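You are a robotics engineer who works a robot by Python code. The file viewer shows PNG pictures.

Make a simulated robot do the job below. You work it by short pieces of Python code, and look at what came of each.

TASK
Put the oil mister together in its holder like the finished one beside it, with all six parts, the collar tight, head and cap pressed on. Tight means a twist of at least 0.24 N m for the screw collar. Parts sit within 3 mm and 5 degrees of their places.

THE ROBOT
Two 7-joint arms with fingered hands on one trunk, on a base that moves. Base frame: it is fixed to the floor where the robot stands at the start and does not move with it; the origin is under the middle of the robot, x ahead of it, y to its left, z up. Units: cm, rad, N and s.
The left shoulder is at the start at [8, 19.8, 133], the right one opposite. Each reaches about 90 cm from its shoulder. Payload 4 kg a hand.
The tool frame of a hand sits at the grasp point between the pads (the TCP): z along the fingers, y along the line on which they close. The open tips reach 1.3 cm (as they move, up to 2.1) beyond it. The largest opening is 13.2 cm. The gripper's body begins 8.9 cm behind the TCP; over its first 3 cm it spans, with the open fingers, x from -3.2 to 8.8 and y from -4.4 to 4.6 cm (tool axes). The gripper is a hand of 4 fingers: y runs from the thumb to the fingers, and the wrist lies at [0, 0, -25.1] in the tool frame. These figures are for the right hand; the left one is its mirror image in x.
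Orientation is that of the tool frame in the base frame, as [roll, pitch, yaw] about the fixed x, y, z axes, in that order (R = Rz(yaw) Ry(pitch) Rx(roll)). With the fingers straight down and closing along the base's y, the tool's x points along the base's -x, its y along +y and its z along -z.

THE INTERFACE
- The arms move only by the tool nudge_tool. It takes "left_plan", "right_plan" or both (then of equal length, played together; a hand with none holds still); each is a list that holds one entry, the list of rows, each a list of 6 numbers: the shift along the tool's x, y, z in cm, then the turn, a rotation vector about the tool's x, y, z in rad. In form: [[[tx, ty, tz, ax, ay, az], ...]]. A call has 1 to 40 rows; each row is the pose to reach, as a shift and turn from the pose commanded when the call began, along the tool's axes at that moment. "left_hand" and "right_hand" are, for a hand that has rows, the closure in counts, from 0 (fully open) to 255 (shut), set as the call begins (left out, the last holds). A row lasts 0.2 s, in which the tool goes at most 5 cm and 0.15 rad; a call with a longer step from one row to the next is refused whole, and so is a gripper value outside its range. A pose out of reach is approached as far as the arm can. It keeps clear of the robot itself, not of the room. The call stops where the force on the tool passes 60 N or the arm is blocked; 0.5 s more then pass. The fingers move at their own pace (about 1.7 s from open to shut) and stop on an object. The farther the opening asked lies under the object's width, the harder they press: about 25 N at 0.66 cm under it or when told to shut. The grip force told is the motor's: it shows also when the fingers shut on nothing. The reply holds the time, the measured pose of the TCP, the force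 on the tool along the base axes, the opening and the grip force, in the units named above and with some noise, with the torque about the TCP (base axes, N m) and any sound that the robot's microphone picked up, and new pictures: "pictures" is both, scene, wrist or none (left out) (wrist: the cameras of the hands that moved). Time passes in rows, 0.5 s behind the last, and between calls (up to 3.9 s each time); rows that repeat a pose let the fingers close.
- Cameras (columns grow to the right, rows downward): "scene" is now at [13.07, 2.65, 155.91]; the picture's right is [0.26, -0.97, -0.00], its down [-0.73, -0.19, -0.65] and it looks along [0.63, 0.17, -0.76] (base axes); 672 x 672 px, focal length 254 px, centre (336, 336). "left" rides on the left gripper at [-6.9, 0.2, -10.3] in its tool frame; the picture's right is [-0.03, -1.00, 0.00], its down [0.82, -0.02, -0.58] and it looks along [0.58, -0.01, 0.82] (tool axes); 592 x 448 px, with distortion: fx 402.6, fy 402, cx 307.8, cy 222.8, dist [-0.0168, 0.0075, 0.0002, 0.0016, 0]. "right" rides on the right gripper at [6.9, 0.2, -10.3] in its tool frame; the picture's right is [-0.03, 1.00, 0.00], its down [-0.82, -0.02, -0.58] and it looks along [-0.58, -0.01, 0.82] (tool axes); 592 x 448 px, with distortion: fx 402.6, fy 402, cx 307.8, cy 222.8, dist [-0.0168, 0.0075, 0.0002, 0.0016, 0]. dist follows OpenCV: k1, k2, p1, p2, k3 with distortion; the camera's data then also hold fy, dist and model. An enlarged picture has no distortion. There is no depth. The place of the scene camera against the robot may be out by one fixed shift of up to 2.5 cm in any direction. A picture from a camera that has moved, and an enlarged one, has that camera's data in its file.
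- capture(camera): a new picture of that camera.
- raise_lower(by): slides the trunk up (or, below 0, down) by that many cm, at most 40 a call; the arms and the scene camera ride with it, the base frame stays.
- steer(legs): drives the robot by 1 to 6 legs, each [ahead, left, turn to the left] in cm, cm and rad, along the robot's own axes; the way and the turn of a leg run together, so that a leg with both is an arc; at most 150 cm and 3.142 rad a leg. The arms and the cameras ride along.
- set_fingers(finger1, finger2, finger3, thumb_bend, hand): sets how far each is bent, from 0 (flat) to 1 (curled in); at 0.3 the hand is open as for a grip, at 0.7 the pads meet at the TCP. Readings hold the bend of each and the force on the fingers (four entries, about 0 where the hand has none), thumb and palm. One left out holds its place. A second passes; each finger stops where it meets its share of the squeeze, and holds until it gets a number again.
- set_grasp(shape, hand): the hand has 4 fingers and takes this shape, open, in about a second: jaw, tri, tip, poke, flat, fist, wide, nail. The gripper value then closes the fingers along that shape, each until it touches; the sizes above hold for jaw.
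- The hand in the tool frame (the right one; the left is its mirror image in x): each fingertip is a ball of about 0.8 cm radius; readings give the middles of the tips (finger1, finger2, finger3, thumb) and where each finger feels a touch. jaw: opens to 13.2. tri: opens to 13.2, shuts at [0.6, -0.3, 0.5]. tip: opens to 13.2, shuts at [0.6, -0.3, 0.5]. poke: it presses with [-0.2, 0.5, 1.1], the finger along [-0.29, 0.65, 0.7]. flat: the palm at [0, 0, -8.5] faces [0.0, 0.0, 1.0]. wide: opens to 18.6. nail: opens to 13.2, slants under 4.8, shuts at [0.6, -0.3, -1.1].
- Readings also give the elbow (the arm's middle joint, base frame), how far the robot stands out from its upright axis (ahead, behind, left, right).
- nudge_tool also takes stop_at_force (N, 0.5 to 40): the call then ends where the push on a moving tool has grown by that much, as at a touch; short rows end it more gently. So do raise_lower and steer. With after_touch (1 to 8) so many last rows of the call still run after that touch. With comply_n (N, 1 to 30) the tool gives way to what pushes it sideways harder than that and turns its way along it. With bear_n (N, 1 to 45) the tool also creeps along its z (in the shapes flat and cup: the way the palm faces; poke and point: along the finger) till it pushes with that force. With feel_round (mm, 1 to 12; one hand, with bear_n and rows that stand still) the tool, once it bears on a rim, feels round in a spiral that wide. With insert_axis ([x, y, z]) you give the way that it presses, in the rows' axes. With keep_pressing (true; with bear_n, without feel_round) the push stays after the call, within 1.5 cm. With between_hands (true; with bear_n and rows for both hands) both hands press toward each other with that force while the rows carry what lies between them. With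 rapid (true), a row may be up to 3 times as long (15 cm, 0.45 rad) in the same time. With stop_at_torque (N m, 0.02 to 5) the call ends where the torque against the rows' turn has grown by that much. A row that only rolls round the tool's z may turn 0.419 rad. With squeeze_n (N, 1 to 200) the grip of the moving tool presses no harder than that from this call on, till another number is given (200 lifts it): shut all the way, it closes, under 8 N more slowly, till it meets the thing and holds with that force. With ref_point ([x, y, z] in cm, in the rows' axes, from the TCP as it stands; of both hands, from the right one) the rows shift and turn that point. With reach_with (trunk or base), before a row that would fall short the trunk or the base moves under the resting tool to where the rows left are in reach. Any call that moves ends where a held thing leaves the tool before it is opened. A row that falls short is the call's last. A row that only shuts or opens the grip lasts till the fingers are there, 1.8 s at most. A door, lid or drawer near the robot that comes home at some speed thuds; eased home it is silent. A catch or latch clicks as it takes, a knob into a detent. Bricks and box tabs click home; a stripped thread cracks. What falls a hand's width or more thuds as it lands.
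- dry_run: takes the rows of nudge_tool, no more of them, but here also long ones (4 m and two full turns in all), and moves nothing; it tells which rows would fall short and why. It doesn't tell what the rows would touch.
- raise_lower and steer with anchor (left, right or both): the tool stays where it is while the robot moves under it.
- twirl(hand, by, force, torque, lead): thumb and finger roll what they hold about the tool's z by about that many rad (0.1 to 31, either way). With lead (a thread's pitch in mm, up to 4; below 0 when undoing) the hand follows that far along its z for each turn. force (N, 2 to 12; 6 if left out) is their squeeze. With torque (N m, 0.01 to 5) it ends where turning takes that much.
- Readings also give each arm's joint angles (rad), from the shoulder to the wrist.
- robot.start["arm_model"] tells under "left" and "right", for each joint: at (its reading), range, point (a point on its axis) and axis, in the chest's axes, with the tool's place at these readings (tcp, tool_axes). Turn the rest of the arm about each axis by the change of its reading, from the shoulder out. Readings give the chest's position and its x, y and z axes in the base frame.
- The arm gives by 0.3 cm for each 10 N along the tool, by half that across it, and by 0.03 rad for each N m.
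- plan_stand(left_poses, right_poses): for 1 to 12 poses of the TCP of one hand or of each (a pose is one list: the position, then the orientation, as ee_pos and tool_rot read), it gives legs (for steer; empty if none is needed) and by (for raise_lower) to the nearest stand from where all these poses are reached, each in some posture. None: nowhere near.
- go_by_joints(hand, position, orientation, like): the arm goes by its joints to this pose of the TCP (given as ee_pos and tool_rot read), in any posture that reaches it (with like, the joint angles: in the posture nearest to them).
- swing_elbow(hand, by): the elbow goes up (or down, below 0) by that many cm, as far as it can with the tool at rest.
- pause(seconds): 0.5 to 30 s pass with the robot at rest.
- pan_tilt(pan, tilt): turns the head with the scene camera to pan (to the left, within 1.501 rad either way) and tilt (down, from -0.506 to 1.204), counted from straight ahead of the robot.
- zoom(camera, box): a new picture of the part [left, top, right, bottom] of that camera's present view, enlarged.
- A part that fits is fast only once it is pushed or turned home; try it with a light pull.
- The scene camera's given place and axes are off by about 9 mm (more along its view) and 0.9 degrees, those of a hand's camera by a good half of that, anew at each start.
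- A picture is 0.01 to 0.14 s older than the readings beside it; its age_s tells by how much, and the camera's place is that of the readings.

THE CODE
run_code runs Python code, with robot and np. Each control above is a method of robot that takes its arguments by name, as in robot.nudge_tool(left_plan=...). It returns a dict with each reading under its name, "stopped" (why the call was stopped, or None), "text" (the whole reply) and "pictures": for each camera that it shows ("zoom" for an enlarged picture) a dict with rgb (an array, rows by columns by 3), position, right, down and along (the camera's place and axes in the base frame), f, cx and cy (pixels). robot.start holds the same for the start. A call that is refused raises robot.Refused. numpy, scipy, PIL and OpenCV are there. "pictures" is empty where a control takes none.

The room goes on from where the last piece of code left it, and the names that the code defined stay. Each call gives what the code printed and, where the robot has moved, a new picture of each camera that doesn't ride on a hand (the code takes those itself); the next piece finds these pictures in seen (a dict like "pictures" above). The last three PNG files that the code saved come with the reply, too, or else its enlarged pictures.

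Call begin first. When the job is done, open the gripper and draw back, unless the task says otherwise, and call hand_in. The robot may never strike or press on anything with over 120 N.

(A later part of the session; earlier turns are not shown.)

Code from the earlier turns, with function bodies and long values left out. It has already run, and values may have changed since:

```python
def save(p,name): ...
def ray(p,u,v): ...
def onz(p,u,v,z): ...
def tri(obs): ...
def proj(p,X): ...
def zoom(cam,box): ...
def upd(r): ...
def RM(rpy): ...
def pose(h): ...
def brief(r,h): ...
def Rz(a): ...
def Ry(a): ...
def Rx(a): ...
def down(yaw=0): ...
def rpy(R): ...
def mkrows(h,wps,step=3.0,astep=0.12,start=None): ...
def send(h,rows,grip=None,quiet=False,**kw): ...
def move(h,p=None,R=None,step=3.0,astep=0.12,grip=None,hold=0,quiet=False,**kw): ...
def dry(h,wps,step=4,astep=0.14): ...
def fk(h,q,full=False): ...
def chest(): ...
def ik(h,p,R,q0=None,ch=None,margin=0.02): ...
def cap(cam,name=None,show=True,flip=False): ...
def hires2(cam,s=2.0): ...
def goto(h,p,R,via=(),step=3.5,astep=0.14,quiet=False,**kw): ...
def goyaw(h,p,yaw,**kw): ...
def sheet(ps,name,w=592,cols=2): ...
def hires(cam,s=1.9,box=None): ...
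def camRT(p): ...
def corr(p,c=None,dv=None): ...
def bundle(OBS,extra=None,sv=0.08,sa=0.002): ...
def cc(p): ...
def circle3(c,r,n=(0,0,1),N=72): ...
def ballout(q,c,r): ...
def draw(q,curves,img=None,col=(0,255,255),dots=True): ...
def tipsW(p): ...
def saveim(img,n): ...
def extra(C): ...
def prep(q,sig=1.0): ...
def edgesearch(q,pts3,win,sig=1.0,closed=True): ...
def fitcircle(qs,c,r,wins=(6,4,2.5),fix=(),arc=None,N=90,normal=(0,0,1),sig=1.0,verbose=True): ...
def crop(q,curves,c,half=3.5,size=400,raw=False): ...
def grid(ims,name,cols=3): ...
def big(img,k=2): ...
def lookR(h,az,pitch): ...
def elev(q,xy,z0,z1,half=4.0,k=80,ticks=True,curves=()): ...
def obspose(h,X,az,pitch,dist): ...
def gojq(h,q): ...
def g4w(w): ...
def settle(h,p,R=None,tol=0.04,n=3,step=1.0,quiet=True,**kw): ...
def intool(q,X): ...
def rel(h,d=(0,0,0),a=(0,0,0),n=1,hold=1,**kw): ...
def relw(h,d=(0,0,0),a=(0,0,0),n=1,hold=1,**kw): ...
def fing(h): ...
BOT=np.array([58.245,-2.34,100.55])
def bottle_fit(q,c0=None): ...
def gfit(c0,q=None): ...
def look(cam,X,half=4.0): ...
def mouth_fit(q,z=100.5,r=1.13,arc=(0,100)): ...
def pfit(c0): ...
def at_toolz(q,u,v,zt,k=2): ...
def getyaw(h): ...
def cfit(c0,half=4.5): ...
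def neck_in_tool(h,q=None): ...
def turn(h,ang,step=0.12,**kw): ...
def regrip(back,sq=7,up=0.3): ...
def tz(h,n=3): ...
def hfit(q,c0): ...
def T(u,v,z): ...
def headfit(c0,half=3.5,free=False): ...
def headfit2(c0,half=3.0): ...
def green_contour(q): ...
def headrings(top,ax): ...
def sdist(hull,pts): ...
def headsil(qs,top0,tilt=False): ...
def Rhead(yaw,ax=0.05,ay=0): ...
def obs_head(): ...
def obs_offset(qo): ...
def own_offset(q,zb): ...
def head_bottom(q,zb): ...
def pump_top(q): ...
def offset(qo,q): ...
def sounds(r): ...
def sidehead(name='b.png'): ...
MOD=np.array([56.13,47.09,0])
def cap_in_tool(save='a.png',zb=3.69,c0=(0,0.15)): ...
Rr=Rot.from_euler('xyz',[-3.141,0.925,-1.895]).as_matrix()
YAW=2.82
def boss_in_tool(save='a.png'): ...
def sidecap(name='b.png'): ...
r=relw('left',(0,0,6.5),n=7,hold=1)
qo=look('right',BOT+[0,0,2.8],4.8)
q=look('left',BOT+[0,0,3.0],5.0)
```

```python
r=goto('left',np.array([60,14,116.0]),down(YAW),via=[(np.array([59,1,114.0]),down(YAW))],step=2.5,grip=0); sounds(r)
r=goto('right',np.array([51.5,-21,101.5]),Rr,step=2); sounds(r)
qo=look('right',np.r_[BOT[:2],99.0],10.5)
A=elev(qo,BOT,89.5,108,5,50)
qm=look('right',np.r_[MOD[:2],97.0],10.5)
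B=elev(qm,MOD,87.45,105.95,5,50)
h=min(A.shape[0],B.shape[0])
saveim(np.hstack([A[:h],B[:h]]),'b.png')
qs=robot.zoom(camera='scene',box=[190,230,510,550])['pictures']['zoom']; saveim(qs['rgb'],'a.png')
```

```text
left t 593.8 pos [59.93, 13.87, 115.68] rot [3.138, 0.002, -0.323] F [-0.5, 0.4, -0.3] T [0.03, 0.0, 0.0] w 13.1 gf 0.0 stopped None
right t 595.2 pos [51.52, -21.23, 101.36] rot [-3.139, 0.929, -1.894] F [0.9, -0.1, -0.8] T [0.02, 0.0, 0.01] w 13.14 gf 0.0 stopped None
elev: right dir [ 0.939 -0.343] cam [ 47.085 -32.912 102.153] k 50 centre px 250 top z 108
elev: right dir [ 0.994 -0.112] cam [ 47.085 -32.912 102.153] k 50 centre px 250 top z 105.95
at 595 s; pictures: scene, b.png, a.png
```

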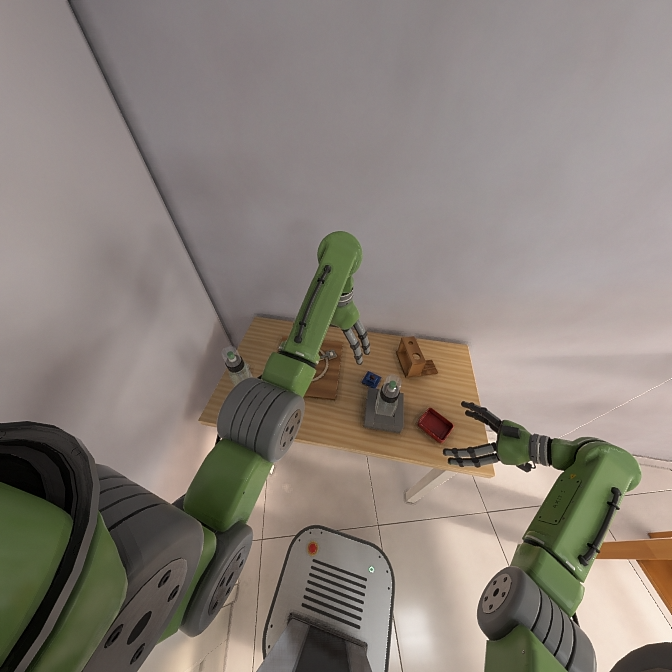

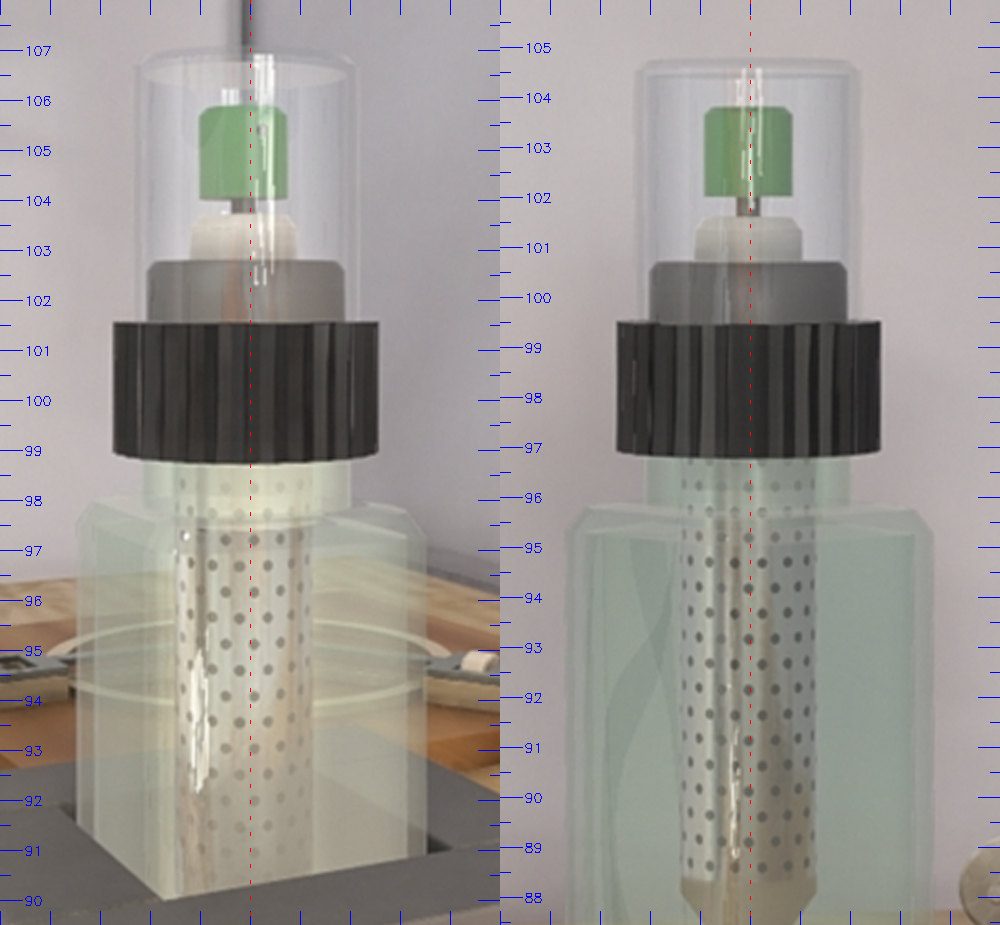

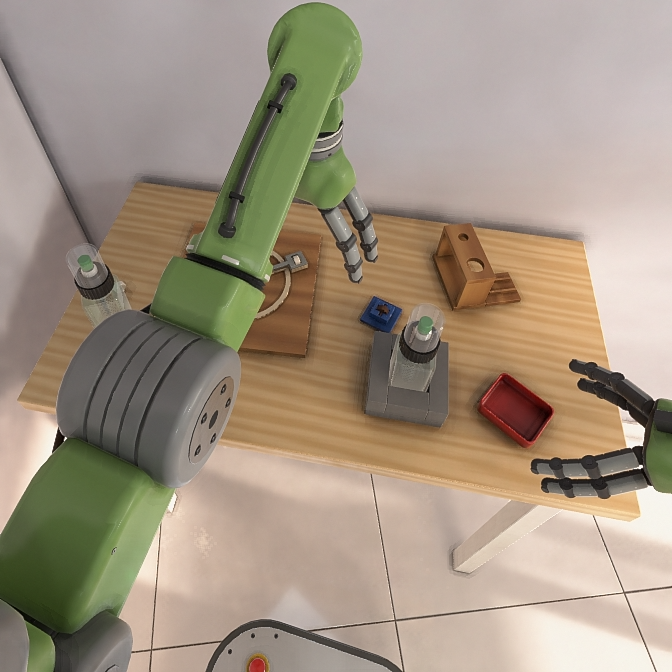

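```python
r=goto('right',np.array([50,-25,108.0]),Rr,step=2); sounds(r)
r=goto('left',np.array([58,20,117.0]),down(YAW),step=2); sounds(r)
r=upd(robot.steer(legs=[[-5,0,0]])); print(r['stopped'],r['robot x, y, heading']); sounds(r)
r=upd(robot.pause(seconds=3)); sounds(r); brief(r,'left'); brief(r,'right')
qo=look('right',np.r_[BOT[:2],100.0],9.5); saveim(elev(qo,BOT,92,108,6,58),'b.png')
qs=robot.zoom(camera='scene',box=[190,230,510,550])['pictures']['zoom']; saveim(qs['rgb'],'a.png')
```

```text
right t 596.6 pos [49.82, -24.78, 108.06] rot [-3.137, 0.926, -1.894] F [-0.4, 1.1, -0.2] T [0.04, 0.0, 0.03] w 13.14 gf 0.1 stopped None
NOT IN REACH [ 58.  20. 117.] left hand would fall short: row 1 (row 1: joint 3, 6 at its end (1 is at the shoulder); short by 0.6 cm and 0.0 rad; no clear posture reaches the last pose from here; it does with the base 0.0 cm ahead and 10.0 to the left; it does with the tool turned by [0.244, -0.087, 0.0] rad about the base axes
Traceback (most recent call last):
  File "code131", line 2, in <module>
    r=goto('left',np.array([58,20,117.0]),down(YAW),step=2); sounds(r)
                                                             ~~~~~~^^^
  File "code96", line 2, in sounds
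    def sounds(r): return [l for l in r['text'].split('\n') if any(k in l.lower() for k in ['sound','click','crack','thud','heard','microph'])]
                                      ~^^^^^^^^
TypeError: 'NoneType' object is not subscriptable
at 597 s; pictures: scene
```

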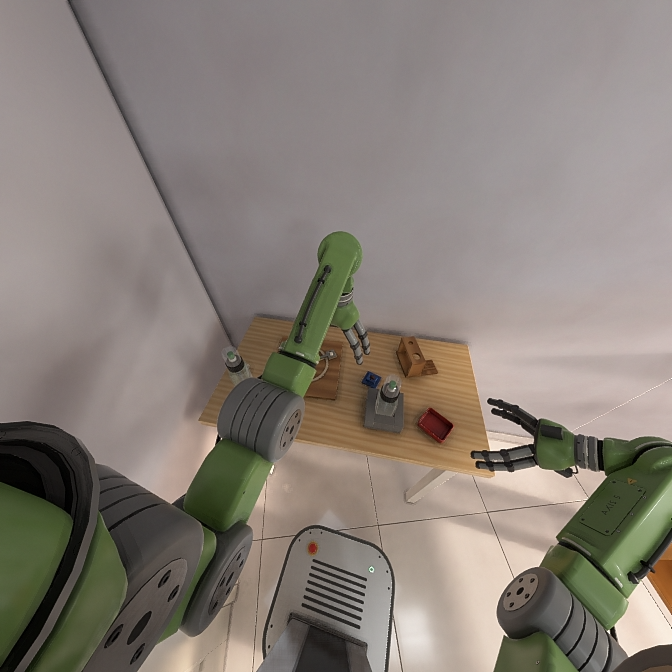

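```python
r=goto('left',np.array([62,20,114.0]),down(YAW),step=2)
r=upd(robot.steer(legs=[[-5,0,0]])); print(r['stopped'],r['robot x, y, heading'],sounds(r))
r=upd(robot.pause(seconds=3)); print(sounds(r)); brief(r,'left'); brief(r,'right')
qo=look('right',np.r_[BOT[:2],100.0],9.5); saveim(elev(qo,BOT,92,108,6,58),'b.png')
qs=robot.zoom(camera='scene',box=[190,230,510,550])['pictures']['zoom']; saveim(qs['rgb'],'a.png')
saveim(robot.start['pictures']['scene']['rgb'],'c.png')
```

```text
left t 597.8 pos [62.07, 20.2, 114.24] rot [3.137, -0.001, -0.323] F [-0.5, 0.3, -0.2] T [0.0, 0.01, 0.02] w 13.1 gf 0.1 stopped None
None [0.52, 0.04, 0.01] []
[]
left t 602.4 pos [56.98, 19.9, 114.22] rot [3.14, -0.004, -0.323] F [-0.2, -0.8, 0.3] T [0.03, 0.03, 0.03] w 13.1 gf 0.0 stopped None
right t 602.4 pos [44.78, -24.77, 108.09] rot [-3.136, 0.925, -1.892] F [0.5, 0.4, -0.1] T [0.03, 0.0, 0.0] w 13.14 gf 0.0 stopped None
elev: right dir [ 0.889 -0.458] cam [ 40.595 -36.602 108.772] k 58 centre px 348 top z 108
at 602 s; pictures: scene, b.png, a.png, c.png
```

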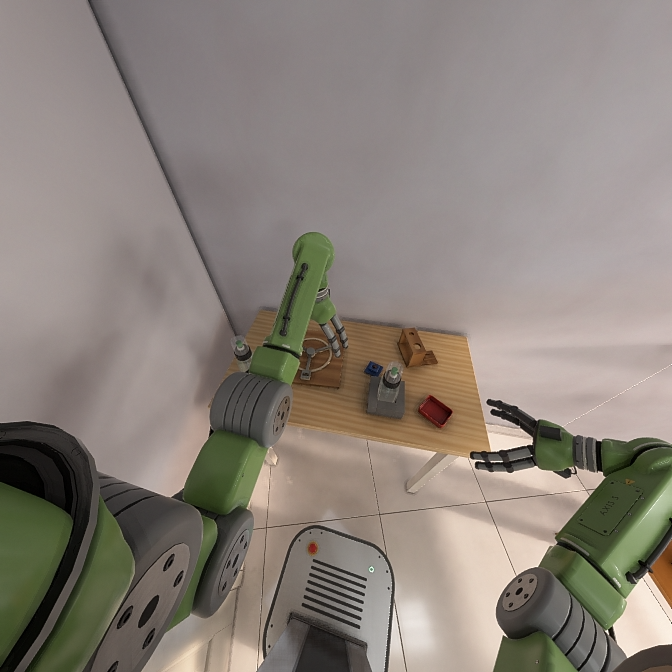

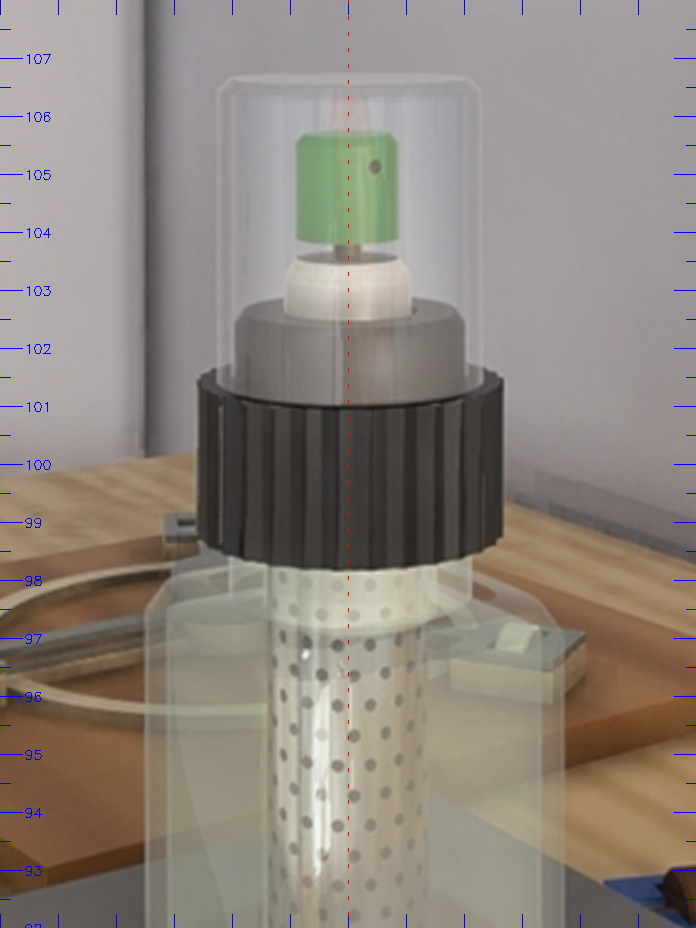

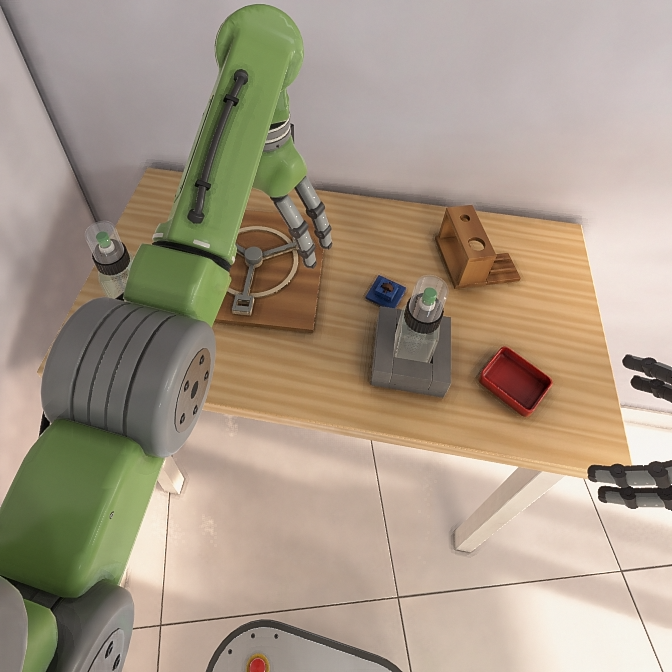

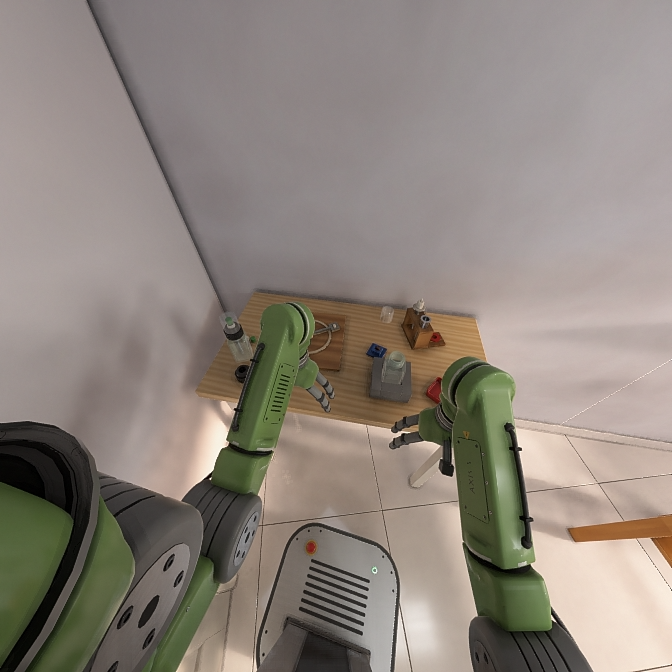

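Request:
hand_in()

```text
Handed in.
```

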